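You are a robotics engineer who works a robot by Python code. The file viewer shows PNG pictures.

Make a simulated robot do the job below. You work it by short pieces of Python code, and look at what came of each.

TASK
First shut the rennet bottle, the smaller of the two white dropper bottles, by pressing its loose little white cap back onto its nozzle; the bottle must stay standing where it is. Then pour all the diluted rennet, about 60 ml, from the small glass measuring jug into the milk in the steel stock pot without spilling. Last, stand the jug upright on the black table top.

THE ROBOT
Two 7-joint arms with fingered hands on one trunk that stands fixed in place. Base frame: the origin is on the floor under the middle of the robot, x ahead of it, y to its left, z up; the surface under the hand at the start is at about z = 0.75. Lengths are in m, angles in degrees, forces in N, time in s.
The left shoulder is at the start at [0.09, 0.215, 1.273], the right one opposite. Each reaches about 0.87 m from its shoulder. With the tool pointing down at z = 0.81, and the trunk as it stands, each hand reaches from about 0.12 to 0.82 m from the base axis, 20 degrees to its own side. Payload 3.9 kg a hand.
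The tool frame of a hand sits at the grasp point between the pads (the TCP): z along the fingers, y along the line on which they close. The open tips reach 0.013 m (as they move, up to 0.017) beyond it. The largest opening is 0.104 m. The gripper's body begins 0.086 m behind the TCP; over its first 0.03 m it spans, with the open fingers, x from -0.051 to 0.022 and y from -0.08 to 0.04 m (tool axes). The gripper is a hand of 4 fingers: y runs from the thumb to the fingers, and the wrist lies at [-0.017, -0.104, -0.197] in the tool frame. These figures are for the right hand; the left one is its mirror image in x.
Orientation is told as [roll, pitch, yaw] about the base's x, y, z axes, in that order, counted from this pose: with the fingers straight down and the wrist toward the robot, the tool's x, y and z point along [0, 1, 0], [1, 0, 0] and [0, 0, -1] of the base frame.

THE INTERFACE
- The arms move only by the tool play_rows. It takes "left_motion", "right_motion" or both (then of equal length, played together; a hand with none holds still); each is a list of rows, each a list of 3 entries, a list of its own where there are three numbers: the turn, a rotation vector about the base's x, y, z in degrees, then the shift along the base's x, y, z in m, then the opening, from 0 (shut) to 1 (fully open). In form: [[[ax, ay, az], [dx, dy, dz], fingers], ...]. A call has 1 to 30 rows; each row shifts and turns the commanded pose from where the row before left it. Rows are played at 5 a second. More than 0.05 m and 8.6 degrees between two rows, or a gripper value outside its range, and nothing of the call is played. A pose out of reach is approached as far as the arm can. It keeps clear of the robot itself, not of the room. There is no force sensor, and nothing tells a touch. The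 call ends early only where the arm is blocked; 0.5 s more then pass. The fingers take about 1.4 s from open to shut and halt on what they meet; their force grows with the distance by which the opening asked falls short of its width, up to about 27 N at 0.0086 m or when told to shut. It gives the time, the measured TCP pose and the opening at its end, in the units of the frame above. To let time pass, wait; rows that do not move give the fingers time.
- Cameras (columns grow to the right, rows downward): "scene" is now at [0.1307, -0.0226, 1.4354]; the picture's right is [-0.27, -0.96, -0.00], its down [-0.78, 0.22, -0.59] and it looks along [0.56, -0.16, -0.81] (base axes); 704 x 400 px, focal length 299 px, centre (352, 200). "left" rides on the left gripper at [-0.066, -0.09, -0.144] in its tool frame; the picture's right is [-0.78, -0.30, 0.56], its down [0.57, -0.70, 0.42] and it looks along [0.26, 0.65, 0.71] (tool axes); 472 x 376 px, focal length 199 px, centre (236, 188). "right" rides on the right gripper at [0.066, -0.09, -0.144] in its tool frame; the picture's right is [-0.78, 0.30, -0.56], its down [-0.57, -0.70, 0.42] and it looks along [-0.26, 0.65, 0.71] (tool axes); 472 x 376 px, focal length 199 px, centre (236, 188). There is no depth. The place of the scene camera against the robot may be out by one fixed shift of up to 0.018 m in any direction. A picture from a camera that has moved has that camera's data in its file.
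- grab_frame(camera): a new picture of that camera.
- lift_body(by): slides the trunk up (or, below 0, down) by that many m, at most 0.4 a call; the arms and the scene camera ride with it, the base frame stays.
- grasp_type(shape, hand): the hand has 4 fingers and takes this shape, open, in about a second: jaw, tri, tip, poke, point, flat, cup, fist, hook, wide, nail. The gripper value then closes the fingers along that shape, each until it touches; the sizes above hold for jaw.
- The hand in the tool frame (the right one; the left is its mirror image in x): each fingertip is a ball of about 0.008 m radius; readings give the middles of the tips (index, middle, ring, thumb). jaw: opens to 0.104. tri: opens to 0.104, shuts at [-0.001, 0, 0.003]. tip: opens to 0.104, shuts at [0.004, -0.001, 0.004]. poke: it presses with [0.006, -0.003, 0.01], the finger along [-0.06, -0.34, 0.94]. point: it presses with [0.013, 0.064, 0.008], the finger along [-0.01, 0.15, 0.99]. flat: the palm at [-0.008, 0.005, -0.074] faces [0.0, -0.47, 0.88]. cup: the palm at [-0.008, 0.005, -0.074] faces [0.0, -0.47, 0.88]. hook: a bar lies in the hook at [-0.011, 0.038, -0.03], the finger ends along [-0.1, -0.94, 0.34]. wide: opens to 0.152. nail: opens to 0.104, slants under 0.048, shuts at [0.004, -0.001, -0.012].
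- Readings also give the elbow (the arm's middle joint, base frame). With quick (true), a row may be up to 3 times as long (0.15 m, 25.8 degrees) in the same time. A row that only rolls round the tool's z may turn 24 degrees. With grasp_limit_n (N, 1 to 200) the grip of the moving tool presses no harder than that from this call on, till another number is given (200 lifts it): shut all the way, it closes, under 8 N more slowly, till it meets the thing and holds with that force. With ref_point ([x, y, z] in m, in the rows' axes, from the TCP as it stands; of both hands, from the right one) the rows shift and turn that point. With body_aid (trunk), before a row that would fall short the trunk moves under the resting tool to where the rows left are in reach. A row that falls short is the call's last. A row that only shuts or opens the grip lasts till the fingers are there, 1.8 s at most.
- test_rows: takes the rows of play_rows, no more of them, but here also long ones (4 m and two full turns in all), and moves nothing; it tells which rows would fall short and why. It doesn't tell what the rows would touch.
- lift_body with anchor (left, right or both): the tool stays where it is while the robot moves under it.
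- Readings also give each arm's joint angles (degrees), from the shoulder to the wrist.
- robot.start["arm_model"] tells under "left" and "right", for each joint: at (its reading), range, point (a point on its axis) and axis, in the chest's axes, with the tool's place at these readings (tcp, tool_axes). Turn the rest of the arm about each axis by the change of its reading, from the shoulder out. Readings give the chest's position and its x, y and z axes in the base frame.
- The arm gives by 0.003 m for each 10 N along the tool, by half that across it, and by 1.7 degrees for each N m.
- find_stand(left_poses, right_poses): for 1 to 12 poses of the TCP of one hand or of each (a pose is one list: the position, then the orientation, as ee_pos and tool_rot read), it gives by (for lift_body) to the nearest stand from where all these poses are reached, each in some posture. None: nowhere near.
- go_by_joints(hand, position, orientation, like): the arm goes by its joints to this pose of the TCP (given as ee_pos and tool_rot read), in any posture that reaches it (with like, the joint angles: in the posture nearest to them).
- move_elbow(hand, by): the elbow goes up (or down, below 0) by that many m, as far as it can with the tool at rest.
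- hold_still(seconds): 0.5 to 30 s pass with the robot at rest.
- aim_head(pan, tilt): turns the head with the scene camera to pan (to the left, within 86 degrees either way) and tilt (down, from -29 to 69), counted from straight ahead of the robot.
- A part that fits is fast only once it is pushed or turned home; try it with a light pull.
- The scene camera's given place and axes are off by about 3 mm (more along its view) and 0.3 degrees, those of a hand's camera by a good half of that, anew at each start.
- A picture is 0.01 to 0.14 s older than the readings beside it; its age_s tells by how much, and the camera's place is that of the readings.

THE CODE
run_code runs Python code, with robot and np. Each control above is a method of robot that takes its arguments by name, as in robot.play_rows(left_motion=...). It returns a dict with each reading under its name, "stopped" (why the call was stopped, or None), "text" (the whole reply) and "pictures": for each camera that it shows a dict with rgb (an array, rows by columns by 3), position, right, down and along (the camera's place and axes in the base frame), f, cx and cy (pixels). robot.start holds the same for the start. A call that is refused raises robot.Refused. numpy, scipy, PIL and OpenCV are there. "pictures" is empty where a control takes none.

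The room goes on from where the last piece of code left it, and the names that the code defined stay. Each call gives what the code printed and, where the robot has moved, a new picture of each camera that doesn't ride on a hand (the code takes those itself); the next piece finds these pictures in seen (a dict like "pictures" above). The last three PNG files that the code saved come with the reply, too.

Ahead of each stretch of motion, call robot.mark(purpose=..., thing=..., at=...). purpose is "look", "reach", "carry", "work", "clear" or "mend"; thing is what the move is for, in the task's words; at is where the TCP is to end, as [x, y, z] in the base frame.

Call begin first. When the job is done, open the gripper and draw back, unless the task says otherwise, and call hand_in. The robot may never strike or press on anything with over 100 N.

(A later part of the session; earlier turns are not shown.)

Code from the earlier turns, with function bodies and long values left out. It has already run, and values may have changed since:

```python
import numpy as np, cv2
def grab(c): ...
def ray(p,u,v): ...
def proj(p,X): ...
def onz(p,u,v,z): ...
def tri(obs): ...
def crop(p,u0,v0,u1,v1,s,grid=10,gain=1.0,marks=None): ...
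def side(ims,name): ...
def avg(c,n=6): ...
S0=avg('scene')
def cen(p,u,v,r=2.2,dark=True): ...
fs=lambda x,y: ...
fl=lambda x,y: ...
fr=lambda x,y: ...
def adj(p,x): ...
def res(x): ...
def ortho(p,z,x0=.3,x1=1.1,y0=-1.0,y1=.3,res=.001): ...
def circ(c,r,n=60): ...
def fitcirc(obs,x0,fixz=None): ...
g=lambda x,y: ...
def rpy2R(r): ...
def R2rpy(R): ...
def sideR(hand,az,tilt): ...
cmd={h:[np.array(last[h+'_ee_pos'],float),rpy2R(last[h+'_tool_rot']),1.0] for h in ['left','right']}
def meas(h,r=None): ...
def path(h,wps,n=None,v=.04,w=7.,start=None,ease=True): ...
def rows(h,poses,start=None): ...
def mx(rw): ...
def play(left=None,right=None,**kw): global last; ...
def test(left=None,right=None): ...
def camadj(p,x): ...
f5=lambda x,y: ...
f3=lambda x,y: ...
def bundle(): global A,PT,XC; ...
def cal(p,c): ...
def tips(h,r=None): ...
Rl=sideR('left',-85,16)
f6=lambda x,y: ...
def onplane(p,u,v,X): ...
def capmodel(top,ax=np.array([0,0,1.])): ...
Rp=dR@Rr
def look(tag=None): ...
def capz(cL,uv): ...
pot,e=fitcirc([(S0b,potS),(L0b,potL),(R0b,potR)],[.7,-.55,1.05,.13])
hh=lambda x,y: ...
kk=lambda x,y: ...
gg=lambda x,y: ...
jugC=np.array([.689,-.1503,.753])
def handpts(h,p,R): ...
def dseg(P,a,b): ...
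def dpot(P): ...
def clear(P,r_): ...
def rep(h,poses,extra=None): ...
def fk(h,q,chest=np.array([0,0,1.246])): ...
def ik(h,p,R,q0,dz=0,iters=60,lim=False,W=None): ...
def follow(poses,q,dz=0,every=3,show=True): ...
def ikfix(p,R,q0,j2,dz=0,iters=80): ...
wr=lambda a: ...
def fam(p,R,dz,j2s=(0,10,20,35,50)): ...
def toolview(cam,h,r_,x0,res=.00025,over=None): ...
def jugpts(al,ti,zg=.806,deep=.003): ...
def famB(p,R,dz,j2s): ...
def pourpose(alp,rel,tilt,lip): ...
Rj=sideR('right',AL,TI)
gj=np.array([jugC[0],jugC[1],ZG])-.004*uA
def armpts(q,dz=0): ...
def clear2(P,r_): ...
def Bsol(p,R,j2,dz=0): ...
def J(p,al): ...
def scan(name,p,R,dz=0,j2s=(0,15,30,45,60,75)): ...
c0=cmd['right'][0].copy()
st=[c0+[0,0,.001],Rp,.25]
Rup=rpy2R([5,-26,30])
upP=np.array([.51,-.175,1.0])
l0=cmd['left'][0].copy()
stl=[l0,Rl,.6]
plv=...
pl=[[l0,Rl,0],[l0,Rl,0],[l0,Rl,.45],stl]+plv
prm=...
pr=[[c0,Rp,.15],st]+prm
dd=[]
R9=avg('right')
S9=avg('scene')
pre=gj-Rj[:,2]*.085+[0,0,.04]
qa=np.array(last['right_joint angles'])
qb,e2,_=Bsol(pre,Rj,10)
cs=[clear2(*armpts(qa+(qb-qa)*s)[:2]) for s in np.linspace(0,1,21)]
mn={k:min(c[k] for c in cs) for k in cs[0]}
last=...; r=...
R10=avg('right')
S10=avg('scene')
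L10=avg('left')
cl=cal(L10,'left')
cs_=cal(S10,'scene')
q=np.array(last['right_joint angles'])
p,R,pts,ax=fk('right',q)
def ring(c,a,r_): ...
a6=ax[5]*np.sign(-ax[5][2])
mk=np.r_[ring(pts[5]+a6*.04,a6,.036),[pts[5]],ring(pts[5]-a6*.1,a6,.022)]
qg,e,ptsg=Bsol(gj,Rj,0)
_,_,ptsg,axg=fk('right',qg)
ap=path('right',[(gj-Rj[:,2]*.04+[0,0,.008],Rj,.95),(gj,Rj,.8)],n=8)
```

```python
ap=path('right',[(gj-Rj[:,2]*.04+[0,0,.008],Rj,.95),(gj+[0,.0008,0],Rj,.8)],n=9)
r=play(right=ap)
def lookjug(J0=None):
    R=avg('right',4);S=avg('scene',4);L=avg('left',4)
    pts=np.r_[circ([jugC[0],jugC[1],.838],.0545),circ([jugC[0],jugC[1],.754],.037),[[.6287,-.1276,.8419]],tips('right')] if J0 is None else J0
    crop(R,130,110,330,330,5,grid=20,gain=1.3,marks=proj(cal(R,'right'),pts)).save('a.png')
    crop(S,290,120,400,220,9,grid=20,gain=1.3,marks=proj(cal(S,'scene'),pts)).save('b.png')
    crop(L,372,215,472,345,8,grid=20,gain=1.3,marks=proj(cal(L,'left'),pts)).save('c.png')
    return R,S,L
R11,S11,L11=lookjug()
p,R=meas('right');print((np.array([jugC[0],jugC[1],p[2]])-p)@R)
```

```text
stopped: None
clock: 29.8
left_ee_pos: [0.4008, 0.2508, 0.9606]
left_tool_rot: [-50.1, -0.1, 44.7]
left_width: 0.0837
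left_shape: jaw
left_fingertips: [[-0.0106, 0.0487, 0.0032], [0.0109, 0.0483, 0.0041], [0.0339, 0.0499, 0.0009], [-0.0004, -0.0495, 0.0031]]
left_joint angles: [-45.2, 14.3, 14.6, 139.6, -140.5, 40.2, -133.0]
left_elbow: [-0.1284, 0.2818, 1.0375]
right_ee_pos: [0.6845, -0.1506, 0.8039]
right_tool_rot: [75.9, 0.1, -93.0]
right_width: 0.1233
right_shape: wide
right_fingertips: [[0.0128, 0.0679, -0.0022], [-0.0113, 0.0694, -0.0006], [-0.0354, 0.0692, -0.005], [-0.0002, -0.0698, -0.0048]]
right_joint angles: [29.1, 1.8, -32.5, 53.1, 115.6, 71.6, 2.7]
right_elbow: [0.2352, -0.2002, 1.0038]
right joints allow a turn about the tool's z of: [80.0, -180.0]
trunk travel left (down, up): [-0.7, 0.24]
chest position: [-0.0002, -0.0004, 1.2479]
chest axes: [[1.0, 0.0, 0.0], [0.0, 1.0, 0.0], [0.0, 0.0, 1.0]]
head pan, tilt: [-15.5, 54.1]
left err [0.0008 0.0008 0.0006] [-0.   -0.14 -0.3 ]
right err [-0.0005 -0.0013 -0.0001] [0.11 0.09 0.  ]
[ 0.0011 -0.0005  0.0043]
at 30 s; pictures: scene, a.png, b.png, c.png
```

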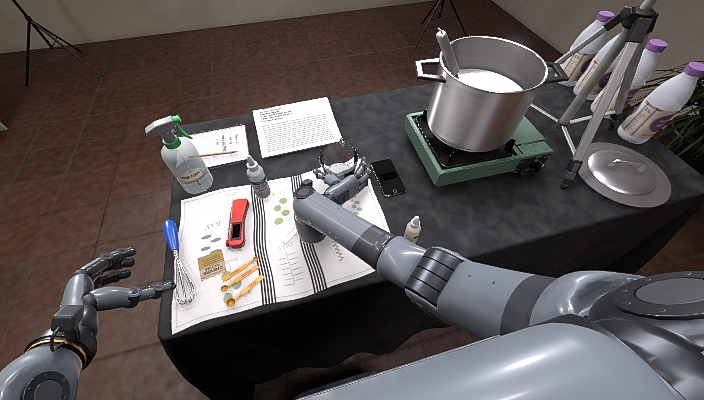

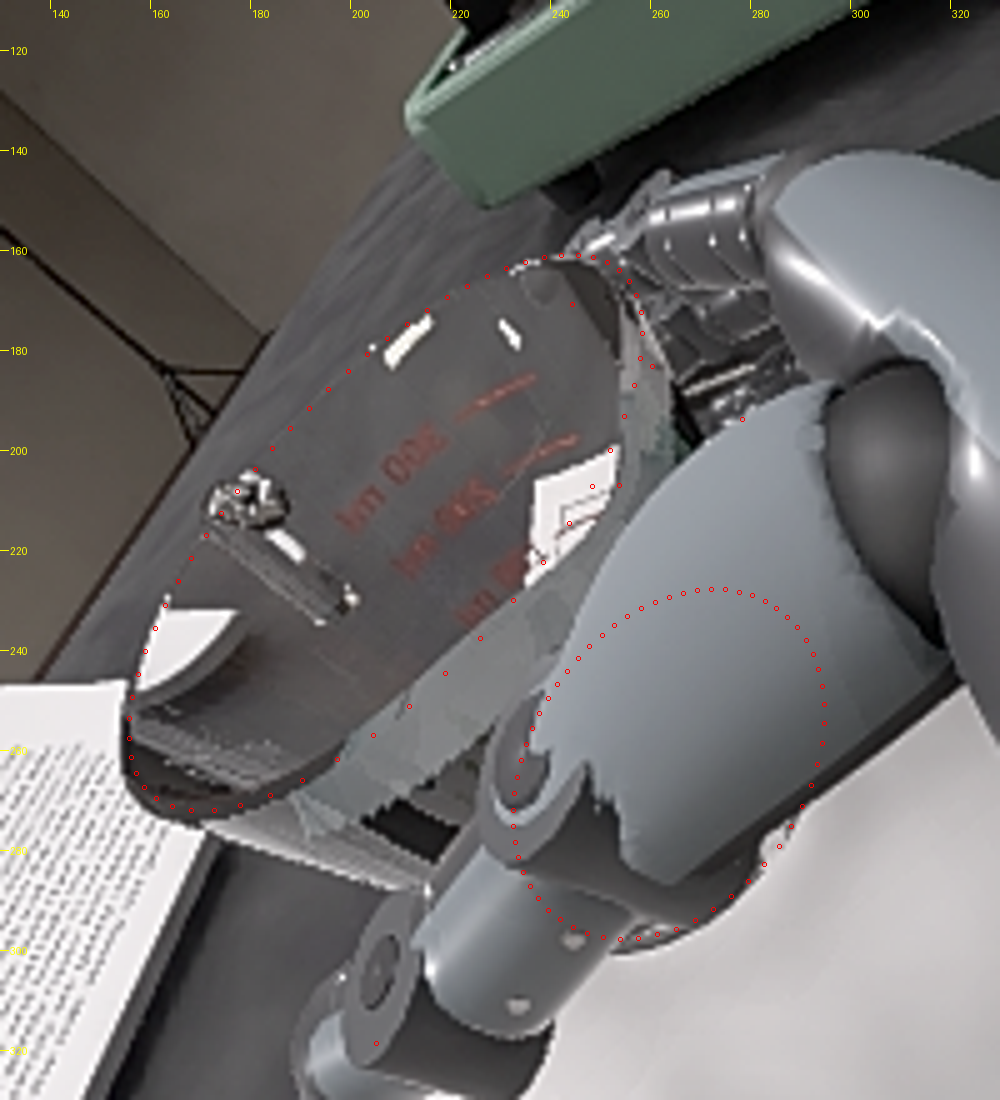

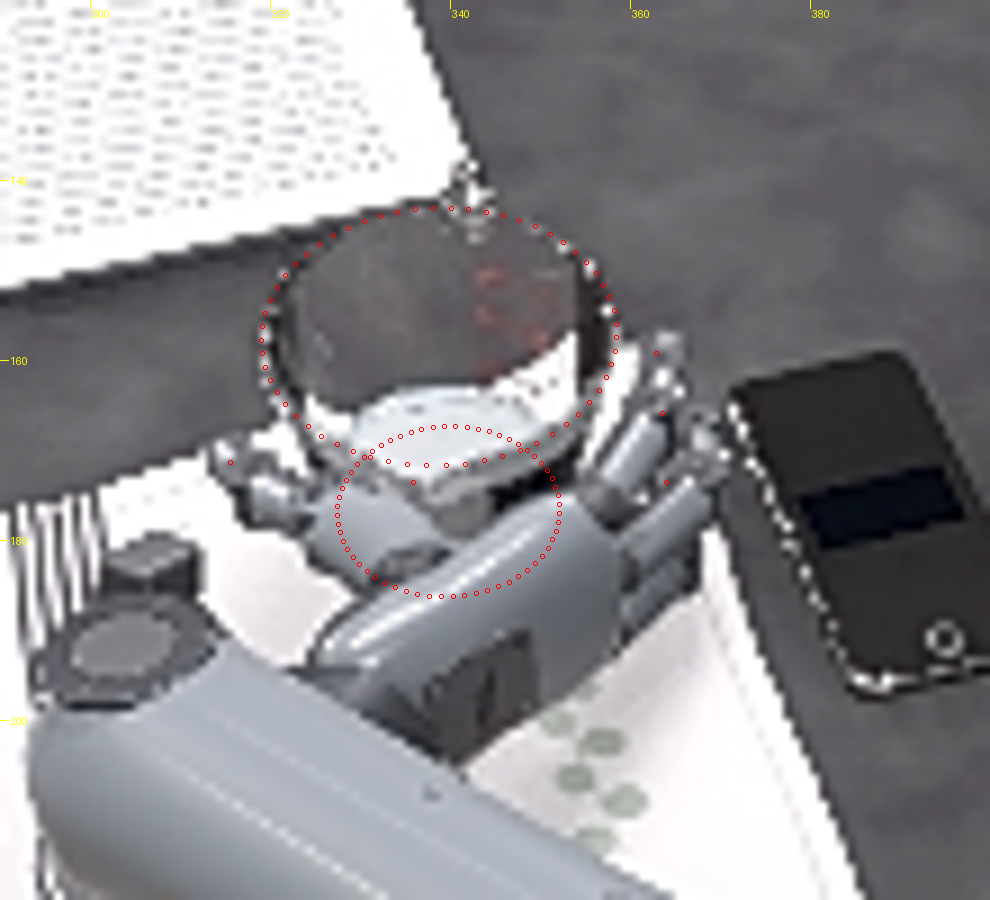

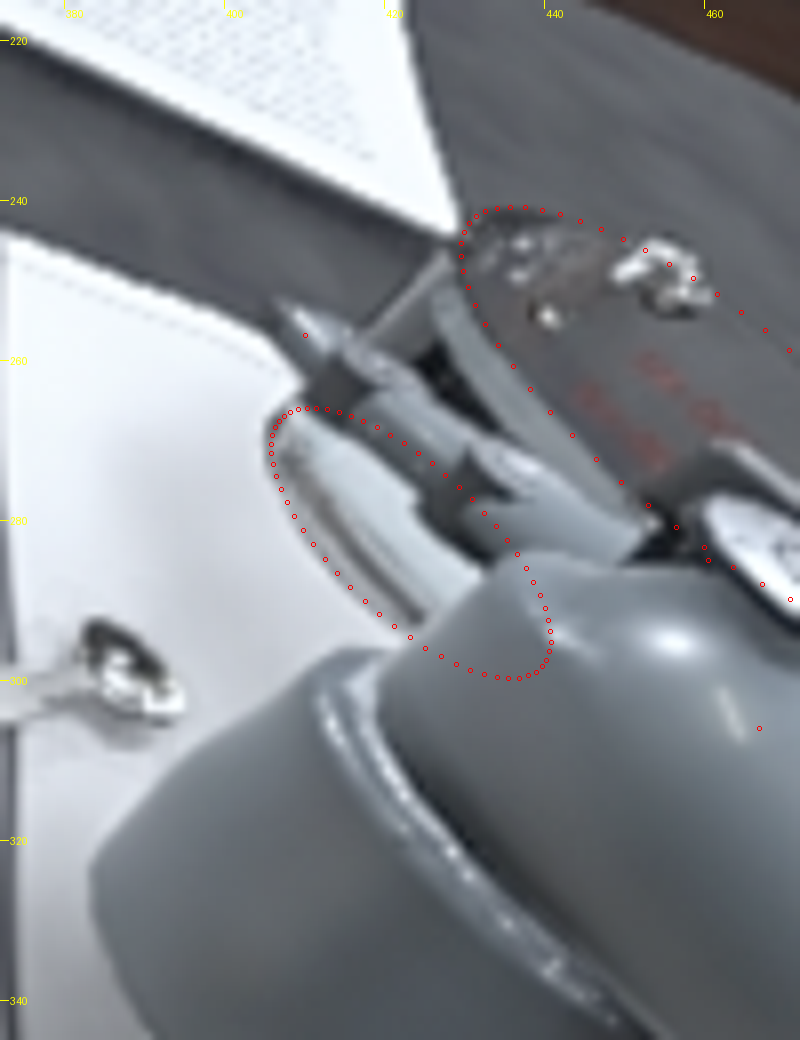

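```python
c0=cmd['right'][0].copy()
r=play(right=[[c0,Rj,.73],[c0,Rj,.67],[c0,Rj,.62],[c0,Rj,0.]],grasp_limit_n=20)
R12,S12,L12=lookjug();r12=last
```

```text
stopped: None
clock: 32.1
left_ee_pos: [0.4006, 0.2511, 0.9607]
left_tool_rot: [-50.1, -0.1, 44.7]
left_width: 0.0837
left_shape: jaw
left_fingertips: [[-0.0106, 0.0487, 0.0032], [0.0109, 0.0483, 0.0041], [0.0339, 0.0499, 0.0009], [-0.0004, -0.0495, 0.0031]]
left_joint angles: [-45.2, 14.3, 14.6, 139.6, -140.5, 40.1, -133.0]
left_elbow: [-0.1284, 0.2818, 1.0375]
right_ee_pos: [0.6844, -0.1501, 0.8044]
right_tool_rot: [75.9, 0.4, -93.1]
right_width: 0.0914
right_shape: wide
right_fingertips: [[0.012, 0.0578, 0.0031], [-0.0112, 0.049, 0.0044], [-0.0336, 0.0495, 0.0005], [-0.0005, -0.0568, 0.0023]]
right_joint angles: [29.0, 1.9, -32.4, 53.5, 115.8, 71.5, 2.5]
right_elbow: [0.2363, -0.1999, 1.0063]
right joints allow a turn about the tool's z of: [80.0, -180.0]
trunk travel left (down, up): [-0.7, 0.24]
chest position: [-0.0004, -0.0001, 1.2479]
chest axes: [[1.0, 0.0002, 0.0002], [-0.0002, 1.0, -0.0002], [-0.0002, 0.0002, 1.0]]
head pan, tilt: [-15.5, 54.1]
left err [0.0006 0.0011 0.0007] [-0.   -0.14 -0.3 ]
right err [-0.0006 -0.0008  0.0004] [ 0.4   0.08 -0.1 ]
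at 32 s; pictures: scene, a.png, b.png, c.png
```

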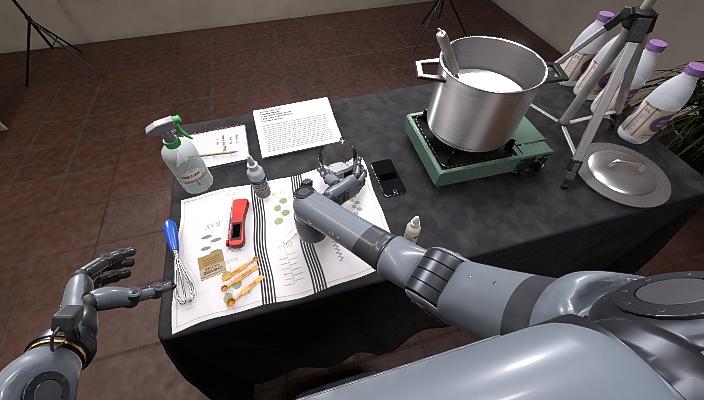

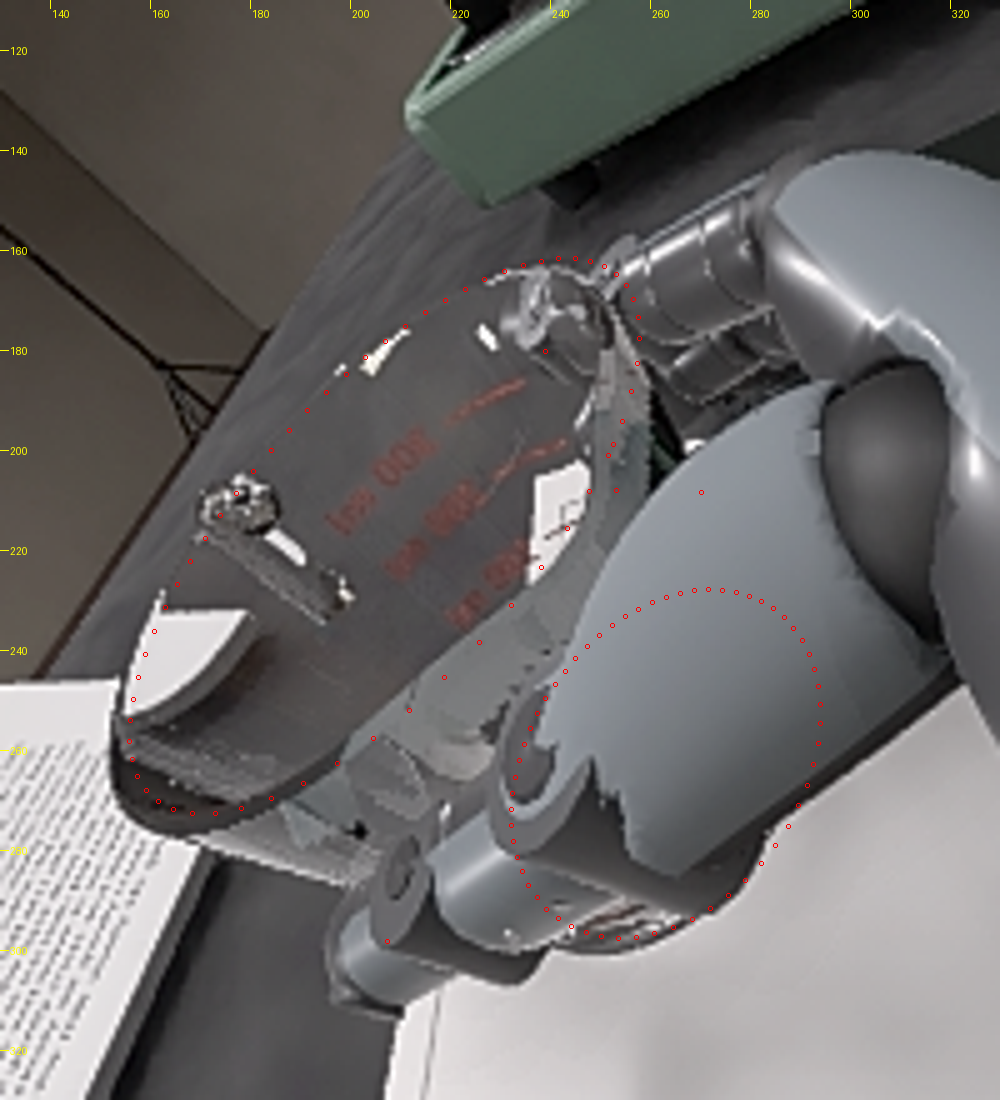

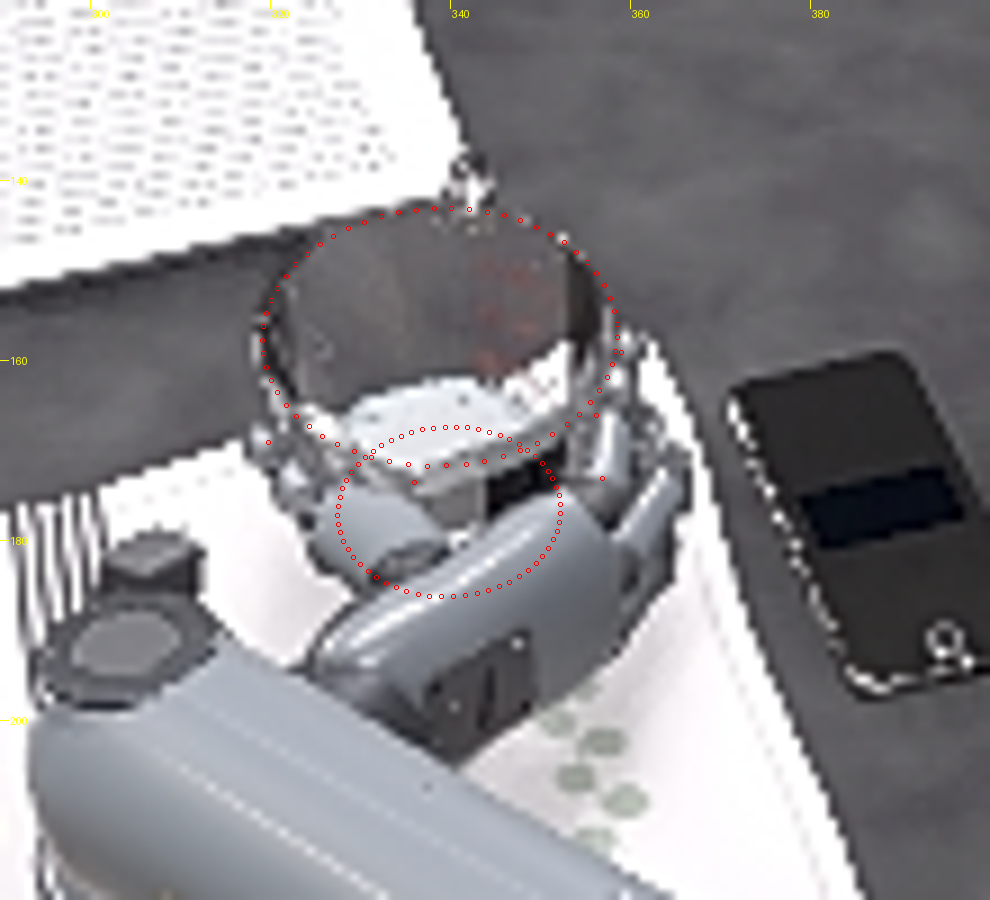

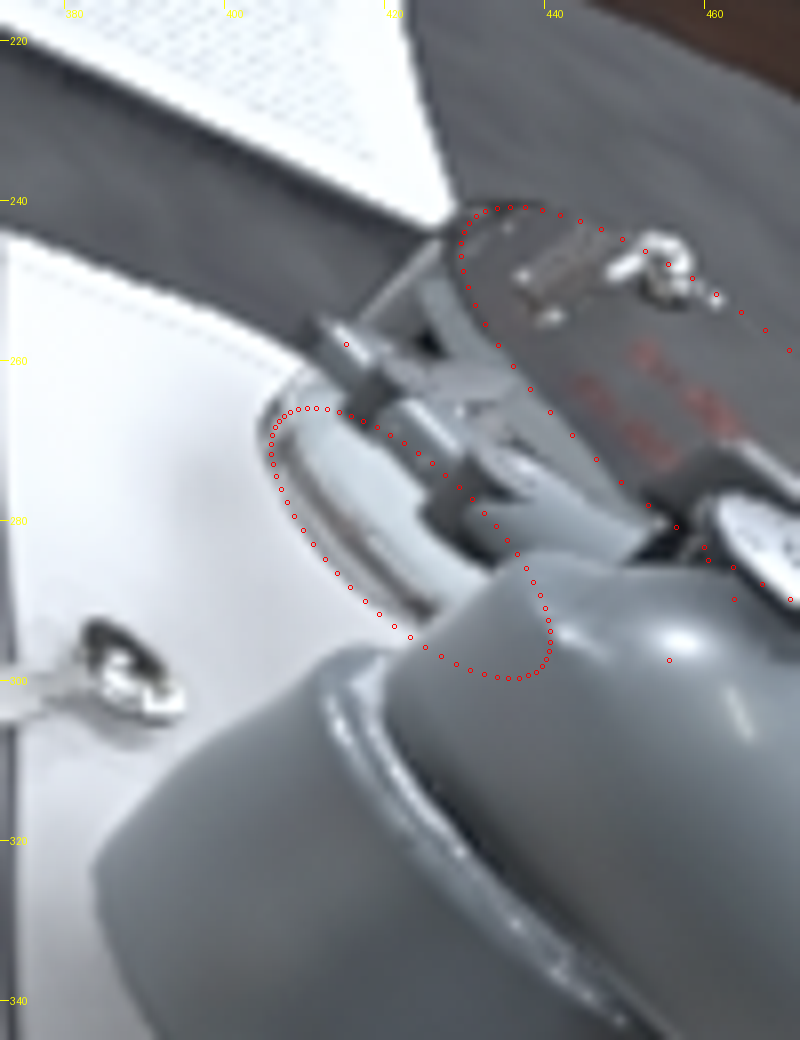

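```python
pg,Rg=cmd['right'][0].copy(),Rj.copy()
jc=np.array([.690,-.148])
JP=np.r_[circ([*jc,.839],.0545,16),circ([*jc,.754],.037,12),[[.628,-.127,.84],[.775,-.18,.82],[.775,-.18,.785],[.755,-.173,.835]]]
JT=np.c_[(JP-meas('right')[0])@Rj,np.r_[np.full(28,.002),.002,.008,.008,.008]]
def rep2(poses,every=1):
    for i,(p,R,_) in enumerate(poses):
        if i%every and i<len(poses)-1: continue
        P,r_=handpts('right',p,R);P=np.r_[P,p+JT[:,:3]@R.T];r_=np.r_[r_,JT[:,3]]
        c=clear(P,r_);print(i,p.round(3),' '.join('%s %.3f'%(k,v) for k,v in c.items()))
lift=path('right',[(pg+[-.004,0,.045],Rj,0)],n=5)
LIP=np.array([.672,-.555])
def pp(al,t,z,dl=(0,0)): 
    p,R=pourpose(al,62,t,[LIP[0]+dl[0],LIP[1]+dl[1],z]);return (p,R,0.)
carry=path('right',[J([.665,-.155,.91],-3),J([.605,-.195,1.06],-6),J([.538,-.32,1.205],-14),J([.56,-.48,1.21],-24),pp(-25,0,1.195)],n=28,start=lift[-1])
def pourpath(ts):
    out=[]
    for t in ts:
        al=np.interp(t,[0,30,55,80,110],[-25,-19,-12,-7,-3]);z=np.interp(t,[0,30,55,80,110],[1.195,1.145,1.108,1.09,1.08])
        out.append(list(pp(al,t,z)))
    return out
pour=pourpath(np.arange(6,111,6.5))
rep2(carry,2);rep2(pour,2)
print(mx(rows('right',carry,lift[-1])),mx(rows('right',pour,carry[-1])))
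allp=[lift[-1]]+carry[1::2]+pour[1::2]+[pour[-1]]
test(right=allp)
```

```text
0 [ 0.68  -0.149  0.852] bottle 0.145 pot 0.184 therm 0.233 phandle 0.203 table 0.047
2 [ 0.674 -0.151  0.879] bottle 0.139 pot 0.183 therm 0.220 phandle 0.183 table 0.074
4 [ 0.66  -0.157  0.926] bottle 0.134 pot 0.179 therm 0.195 phandle 0.149 table 0.120
6 [ 0.638 -0.169  0.983] bottle 0.143 pot 0.170 therm 0.162 phandle 0.118 table 0.178
8 [ 0.614 -0.187  1.04 ] bottle 0.166 pot 0.158 therm 0.126 phandle 0.098 table 0.234
10 [ 0.59  -0.211  1.094] bottle 0.199 pot 0.148 therm 0.090 phandle 0.094 table 0.289
12 [ 0.562 -0.247  1.152] bottle 0.243 pot 0.138 therm 0.044 phandle 0.103 table 0.347
14 [ 0.542 -0.292  1.195] bottle 0.276 pot 0.136 therm 0.004 phandle 0.121 table 0.390
16 [ 0.539 -0.343  1.206] bottle 0.292 pot 0.124 therm 0.027 phandle 0.119 table 0.401
18 [ 0.546 -0.408  1.209] bottle 0.313 pot 0.102 therm 0.054 phandle 0.122 table 0.404
20 [ 0.558 -0.473  1.21 ] bottle 0.315 pot 0.101 therm 0.075 phandle 0.142 table 0.405
22 [ 0.579 -0.525  1.2  ] bottle 0.312 pot 0.091 therm 0.102 phandle 0.160 table 0.394
24 [ 0.605 -0.564  1.178] bottle 0.303 pot 0.069 therm 0.114 phandle 0.175 table 0.372
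26 [ 0.623 -0.584  1.163] bottle 0.299 pot 0.054 therm 0.102 phandle 0.159 table 0.358
27 [ 0.625 -0.586  1.161] bottle 0.299 pot 0.053 therm 0.101 phandle 0.157 table 0.356
0 [ 0.623 -0.589  1.157] bottle 0.296 pot 0.051 therm 0.104 phandle 0.157 table 0.348
2 [ 0.621 -0.594  1.15 ] bottle 0.290 pot 0.044 therm 0.099 phandle 0.156 table 0.333
4 [ 0.622 -0.598  1.143] bottle 0.284 pot 0.035 therm 0.082 phandle 0.154 table 0.323
6 [ 0.626 -0.599  1.139] bottle 0.279 pot 0.028 therm 0.069 phandle 0.143 table 0.319
8 [ 0.632 -0.598  1.136] bottle 0.274 pot 0.023 therm 0.057 phandle 0.120 table 0.319
10 [ 0.639 -0.593  1.139] bottle 0.271 pot 0.027 therm 0.048 phandle 0.101 table 0.326
12 [ 0.647 -0.586  1.141] bottle 0.266 pot 0.038 therm 0.041 phandle 0.083 table 0.325
14 [ 0.654 -0.576  1.144] bottle 0.261 pot 0.038 therm 0.038 phandle 0.068 table 0.327
16 [ 0.662 -0.564  1.145] bottle 0.254 pot 0.024 therm 0.039 phandle 0.056 table 0.310
(28, np.float64(2.4749), np.float64(0.03713133603844602)) (17, np.float64(6.749729281978649), np.float64(0.0071901748240220135))
right_motion (24, np.float64(13.497884019726945), np.float64(0.07192504182132951))
every row is in reach
right fingertips at the last pose, as now bent (base frame): [[0.703, -0.557, 1.186], [0.685, -0.573, 1.189], [0.669, -0.585, 1.201], [0.631, -0.567, 1.097]]
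at 32 s; pictures: scene
```

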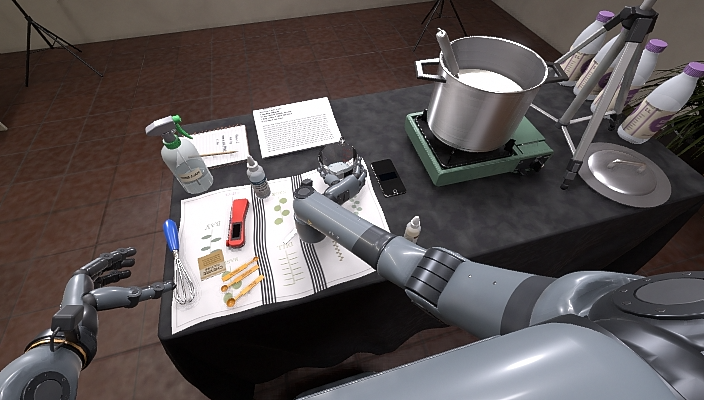

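```python
cw=[J([.668,-.152,.92],-3),J([.605,-.175,1.10],-5),J([.535,-.285,1.25],-10),J([.548,-.455,1.245],-22),pp(-25,0,1.20)]
carry=path('right',cw,n=29,start=lift[-1])
def pourpath(ts):
    out=[]
    for t in ts:
        al=np.interp(t,[0,30,55,80,110],[-25,-19,-12,-6,-1]);z=np.interp(t,[0,30,55,80,110],[1.20,1.15,1.112,1.093,1.085])
        out.append(list(pp(al,t,z)))
    return out
pour=pourpath(np.arange(4,109,6.5))
rep2(carry[8:24],1);rep2(pour,4)
print(mx(rows('right',carry,lift[-1])),mx(rows('right',pour,carry[-1])))
test(right=[lift[-1]]+carry[::2]+pour[1::2]+[pour[-1]])
robot.mark(purpose='carry',thing='glass measuring jug with the diluted rennet',at=carry[-1][0].round(4).tolist())
r=play(right=lift)
def heldpts():
    p,R=meas('right');return np.r_[p+JT[:,:3]@R.T,tips('right')]
R13,S13,L13=lookjug(heldpts())
```

```text
0 [ 0.622 -0.167  1.058] bottle 0.190 pot 0.176 therm 0.133 phandle 0.117 table 0.252
1 [ 0.61  -0.172  1.088] bottle 0.208 pot 0.176 therm 0.117 phandle 0.117 table 0.282
2 [ 0.598 -0.18   1.117] bottle 0.228 pot 0.176 therm 0.102 phandle 0.121 table 0.312
3 [ 0.583 -0.193  1.151] bottle 0.252 pot 0.177 therm 0.092 phandle 0.131 table 0.345
4 [ 0.567 -0.21   1.184] bottle 0.277 pot 0.183 therm 0.086 phandle 0.147 table 0.379
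5 [ 0.552 -0.231  1.215] bottle 0.299 pot 0.191 therm 0.067 phandle 0.162 table 0.409
6 [ 0.541 -0.254  1.238] bottle 0.317 pot 0.195 therm 0.057 phandle 0.172 table 0.432
7 [ 0.535 -0.278  1.249] bottle 0.327 pot 0.192 therm 0.051 phandle 0.174 table 0.444
8 [ 0.535 -0.304  1.25 ] bottle 0.329 pot 0.179 therm 0.043 phandle 0.166 table 0.444
9 [ 0.537 -0.337  1.249] bottle 0.332 pot 0.163 therm 0.050 phandle 0.160 table 0.444
10 [ 0.539 -0.374  1.248] bottle 0.338 pot 0.149 therm 0.055 phandle 0.157 table 0.443
11 [ 0.543 -0.411  1.247] bottle 0.348 pot 0.140 therm 0.065 phandle 0.158 table 0.442
12 [ 0.547 -0.445  1.246] bottle 0.350 pot 0.136 therm 0.081 phandle 0.163 table 0.440
13 [ 0.552 -0.475  1.242] bottle 0.347 pot 0.133 therm 0.096 phandle 0.170 table 0.437
14 [ 0.563 -0.502  1.232] bottle 0.340 pot 0.123 therm 0.103 phandle 0.172 table 0.427
15 [ 0.577 -0.527  1.218] bottle 0.330 pot 0.108 therm 0.111 phandle 0.173 table 0.412
0 [ 0.624 -0.588  1.163] bottle 0.301 pot 0.056 therm 0.104 phandle 0.160 table 0.355
4 [ 0.621 -0.597  1.149] bottle 0.289 pot 0.040 therm 0.086 phandle 0.157 table 0.329
8 [ 0.631 -0.599  1.139] bottle 0.277 pot 0.026 therm 0.060 phandle 0.127 table 0.321
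12 [ 0.646 -0.588  1.144] bottle 0.271 pot 0.038 therm 0.046 phandle 0.090 table 0.328
16 [ 0.662 -0.566  1.15 ] bottle 0.262 pot 0.030 therm 0.044 phandle 0.065 table 0.318
(29, np.float64(2.9874), np.float64(0.04115935836477532)) (17, np.float64(6.749765285548824), np.float64(0.007114307696466326))
right_motion (25, np.float64(13.49786965598646), np.float64(0.0796524977700009))
every row is in reach
right fingertips at the last pose, as now bent (base frame): [[0.702, -0.56, 1.192], [0.683, -0.576, 1.194], [0.667, -0.588, 1.206], [0.631, -0.569, 1.102]]
stopped: None
clock: 33.6
left_ee_pos: [0.4019, 0.2494, 0.9598]
left_tool_rot: [-50.0, 0.0, 44.8]
left_width: 0.0837
left_shape: jaw
left_fingertips: [[-0.0106, 0.0487, 0.0032], [0.0109, 0.0483, 0.0041], [0.0339, 0.0499, 0.0009], [-0.0004, -0.0495, 0.0031]]
left_joint angles: [-45.2, 14.4, 14.6, 139.6, -140.5, 40.2, -133.0]
left_elbow: [-0.1284, 0.2818, 1.0375]
right_ee_pos: [0.682, -0.1495, 0.8495]
right_tool_rot: [75.8, 0.0, -93.0]
right_width: 0.0913
right_shape: wide
right_fingertips: [[0.0118, 0.0568, 0.0043], [-0.0112, 0.049, 0.0044], [-0.0345, 0.0485, 0.0002], [-0.0005, -0.0568, 0.0023]]
right_joint angles: [25.0, 6.1, -32.7, 68.9, 119.4, 75.1, -7.3]
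right_elbow: [0.2216, -0.2275, 0.9945]
right joints allow a turn about the tool's z of: [80.0, -220.0]
trunk travel left (down, up): [-0.7, 0.24]
chest position: [0.0012, 0.0006, 1.247]
chest axes: [[1.0, 0.0, -0.0007], [0.0, 1.0, 0.0001], [0.0007, -0.0001, 1.0]]
head pan, tilt: [-15.5, 54.1]
left err [ 0.0019 -0.0006 -0.0002] [ 0.  -0.  -0.2]
right err [ 0.001  -0.0002  0.0005] [0.01 0.2  0.  ]
at 34 s; pictures: scene, a.png, b.png, c.png
```

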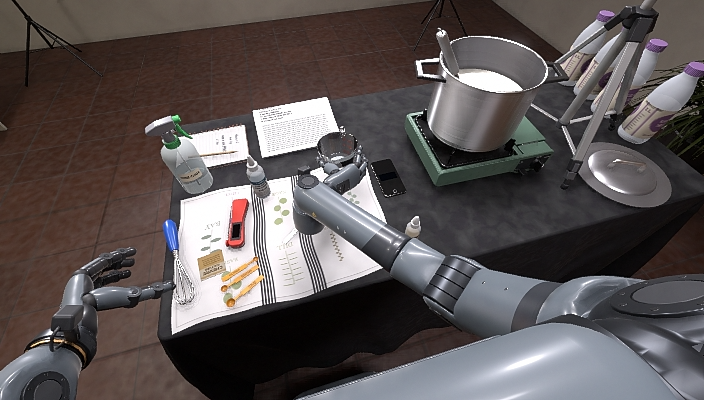

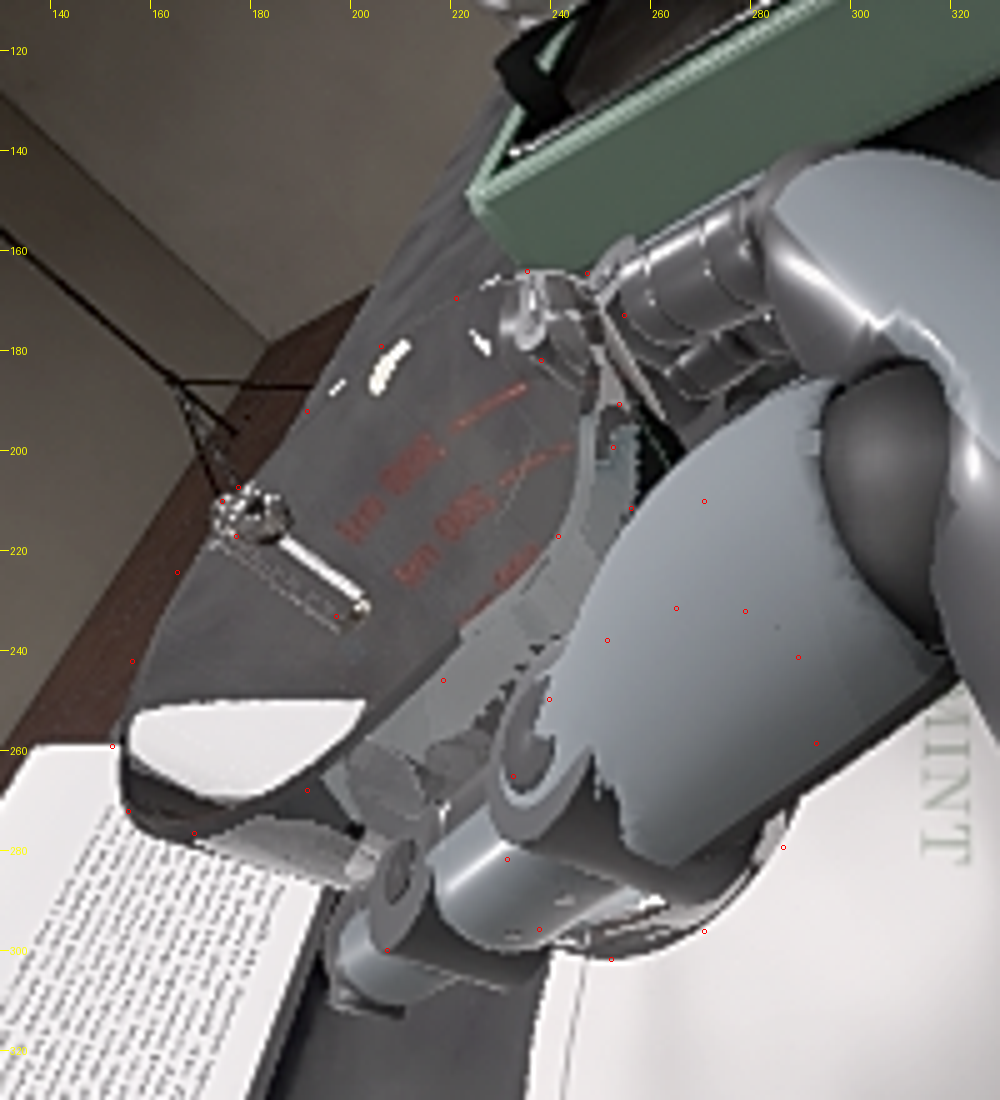

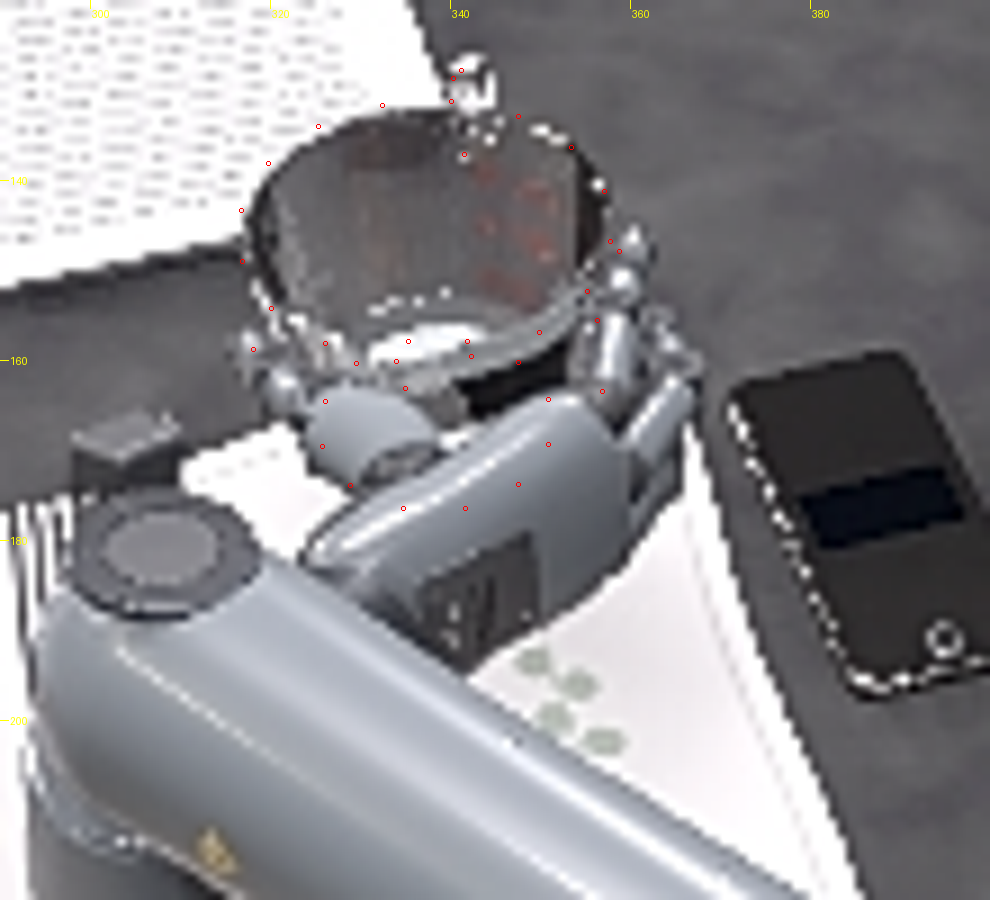

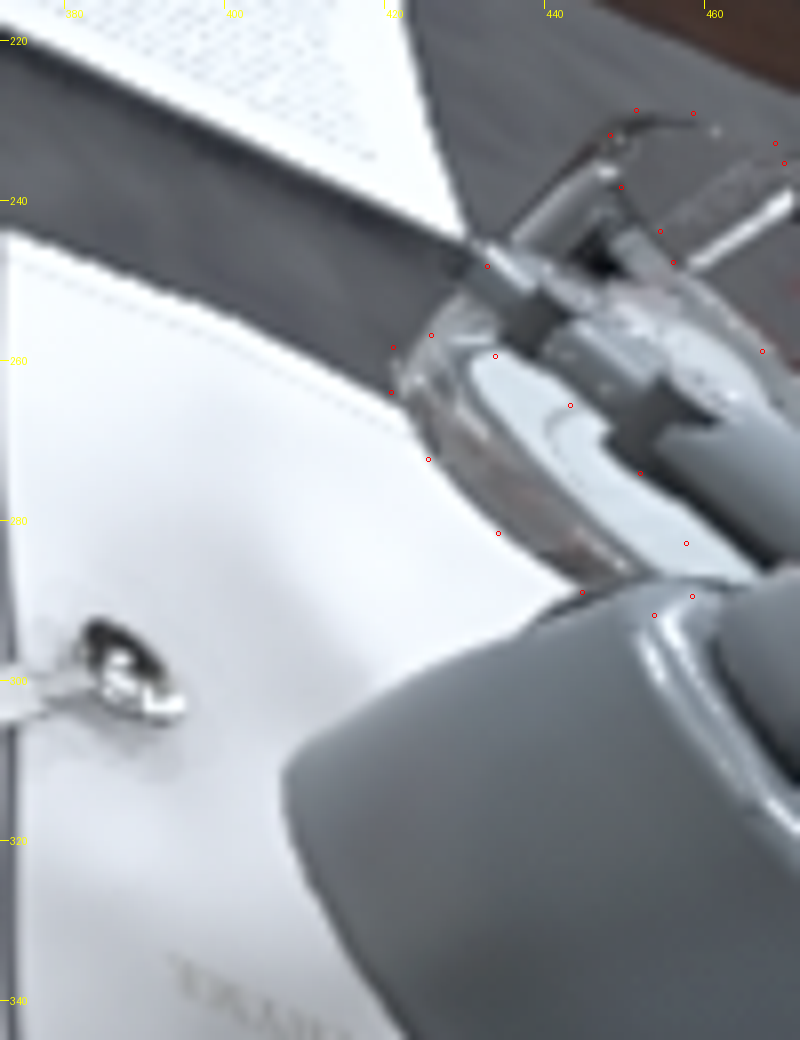

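```python
r=play(right=carry,grasp_limit_n=26)
R14=avg('right',4);S14=avg('scene',4);r14=last
pts=heldpts();potr=circ(pot[:3],pot[3],48)
side([crop(R13,130,140,300,320,4,grid=20,gain=1.3),crop(R14,130,140,300,320,4,grid=20,gain=1.3,marks=proj(cal(R14,'right'),pts))],'a.png')
crop(R14,0,0,472,376,3,grid=20,gain=1.3,marks=proj(cal(R14,'right'),np.r_[potr,[[.688,-.534,.967]]])).save('b.png')
crop(S14,400,0,640,160,5,grid=20,gain=1.3,marks=proj(cal(S14,'scene'),pts)).save('c.png')
```

```text
stopped: None
clock: 40.5
left_ee_pos: [0.4021, 0.2495, 0.9599]
left_tool_rot: [-50.0, 0.0, 45.1]
left_width: 0.0837
left_shape: jaw
left_fingertips: [[-0.0106, 0.0487, 0.0032], [0.0109, 0.0483, 0.0041], [0.0339, 0.0499, 0.0009], [-0.0004, -0.0495, 0.0031]]
left_joint angles: [-45.1, 13.8, 14.6, 139.9, -141.3, 40.5, -132.6]
left_elbow: [-0.1265, 0.2793, 1.038]
right_ee_pos: [0.6243, -0.5873, 1.1657]
right_tool_rot: [75.7, 0.2, -115.1]
right_width: 0.0926
right_shape: wide
right_fingertips: [[0.0118, 0.0568, 0.0043], [-0.0113, 0.052, 0.0052], [-0.0345, 0.0485, 0.0002], [-0.0006, -0.053, 0.0031]]
right_joint angles: [20.8, 22.6, 29.6, 105.7, 147.5, 67.6, -67.1]
right_elbow: [0.2037, -0.3403, 1.0125]
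right joints allow a turn about the tool's z of: [210.0, -360.0]
trunk travel left (down, up): [-0.7, 0.24]
chest position: [0.0011, 0.0001, 1.2468]
chest axes: [[1.0, 0.0, -0.0006], [0.0, 1.0, 0.0005], [0.0006, -0.0005, 1.0]]
head pan, tilt: [-15.5, 54.1]
left err [ 0.0021 -0.0005 -0.0001] [-0.  -0.   0.1]
right err [-0.0005 -0.0012 -0.0003] [ 0.31  0.19 -0.1 ]
at 41 s; pictures: scene, a.png, b.png, c.png
```

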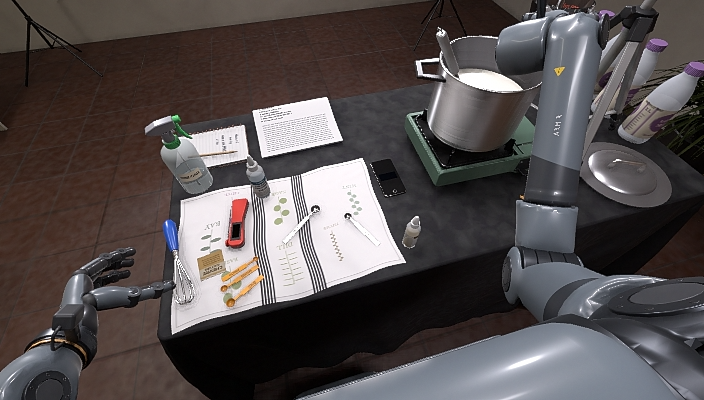

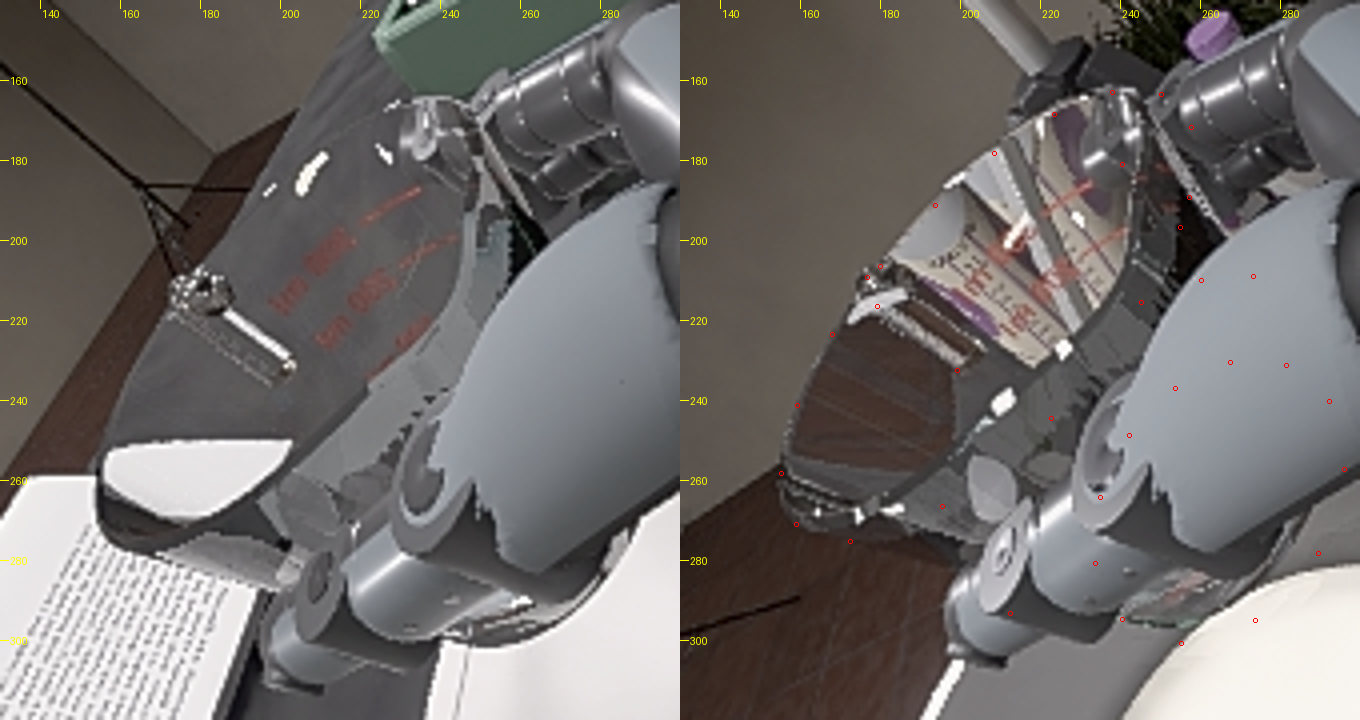

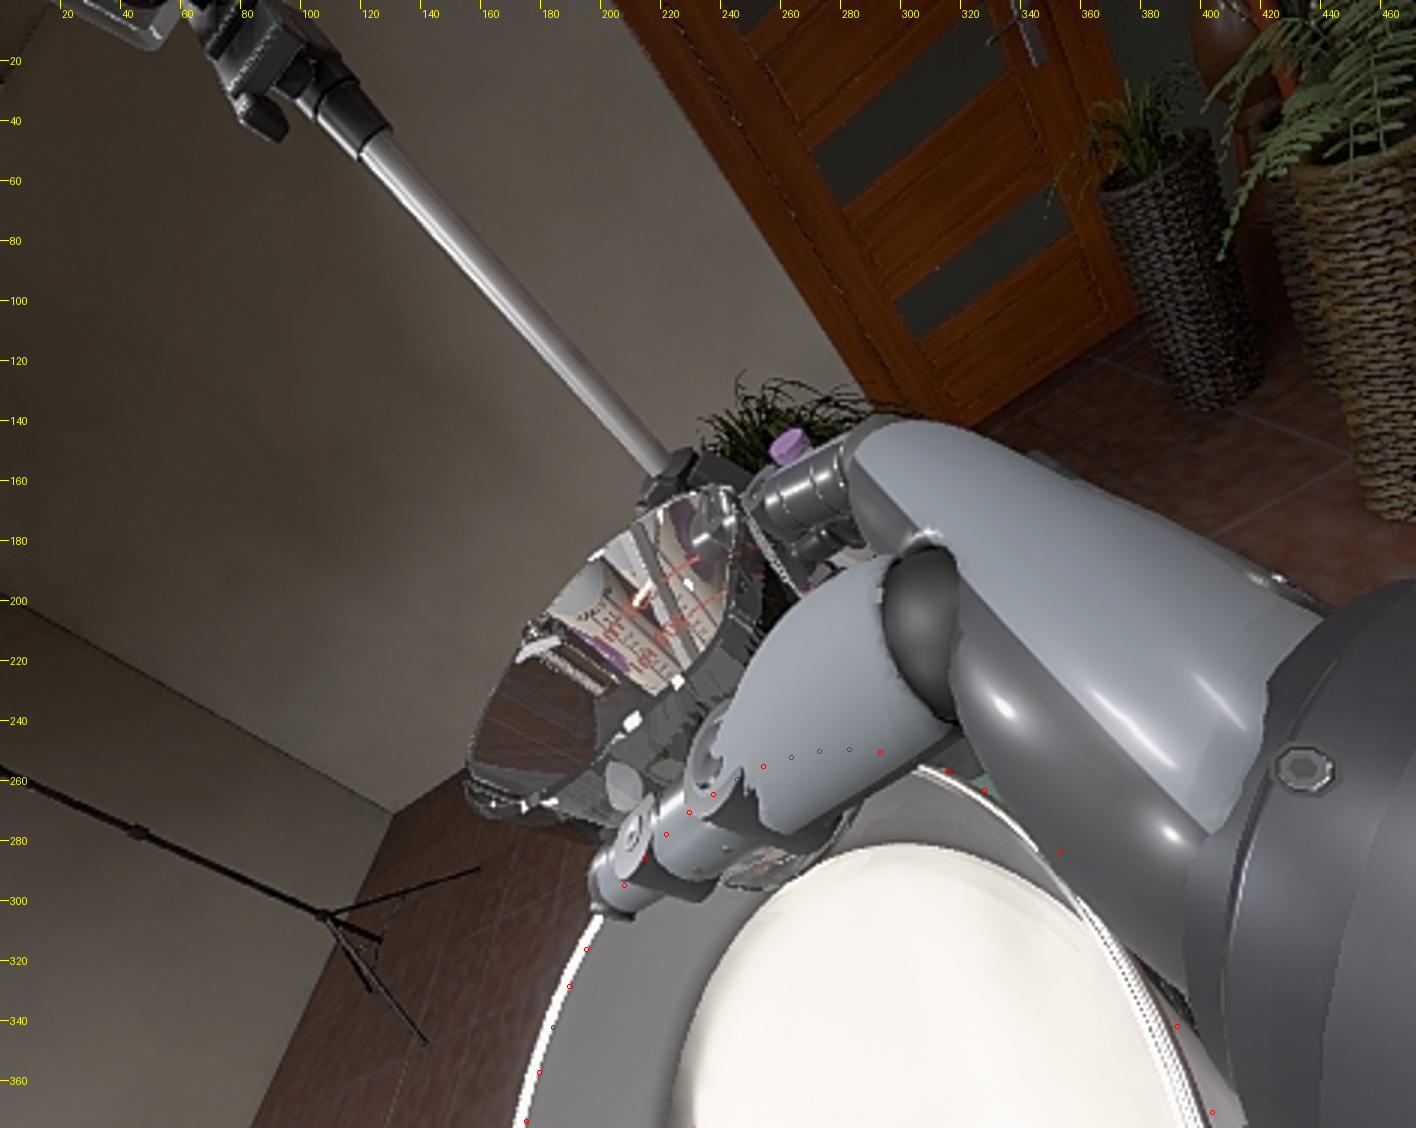

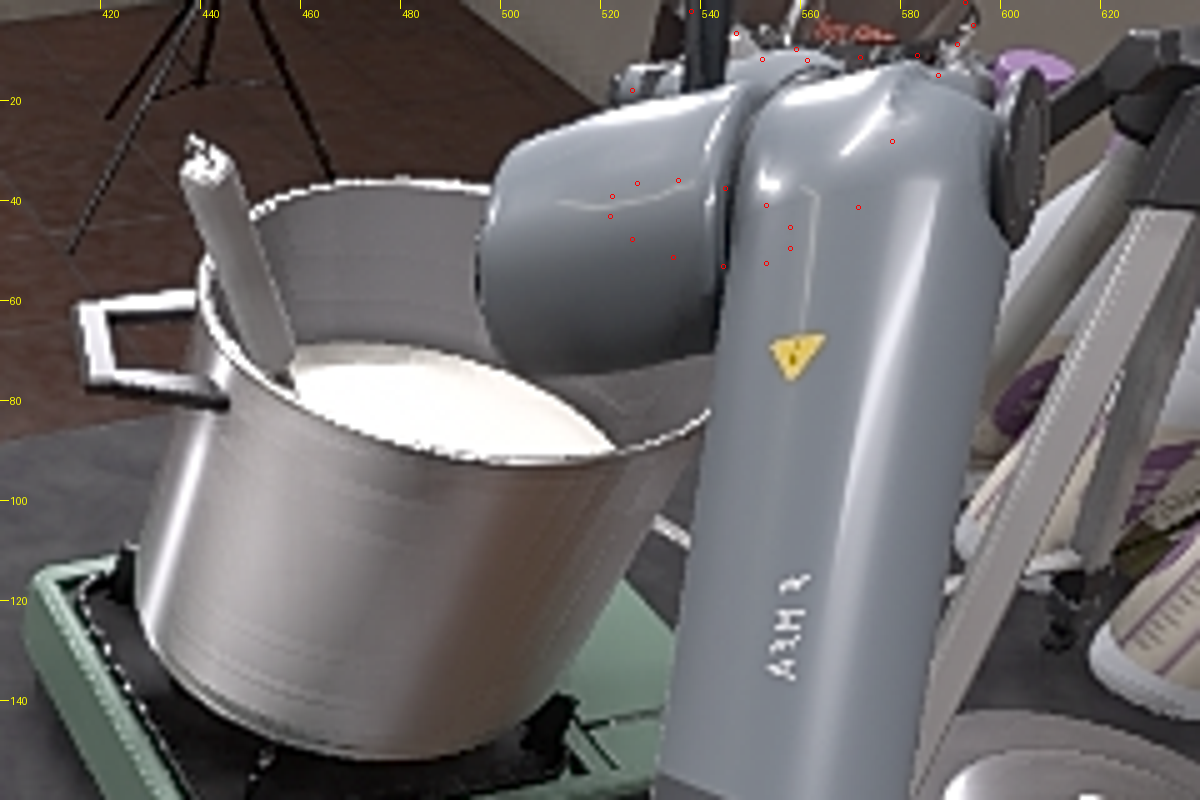

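```python
crop(R12,140,150,300,310,7,grid=10,gain=1.3).save('a.png')
crop(R14,140,150,300,310,7,grid=10,gain=1.5).save('b.png')
```

```text
at 41 s; pictures: a.png, b.png
```

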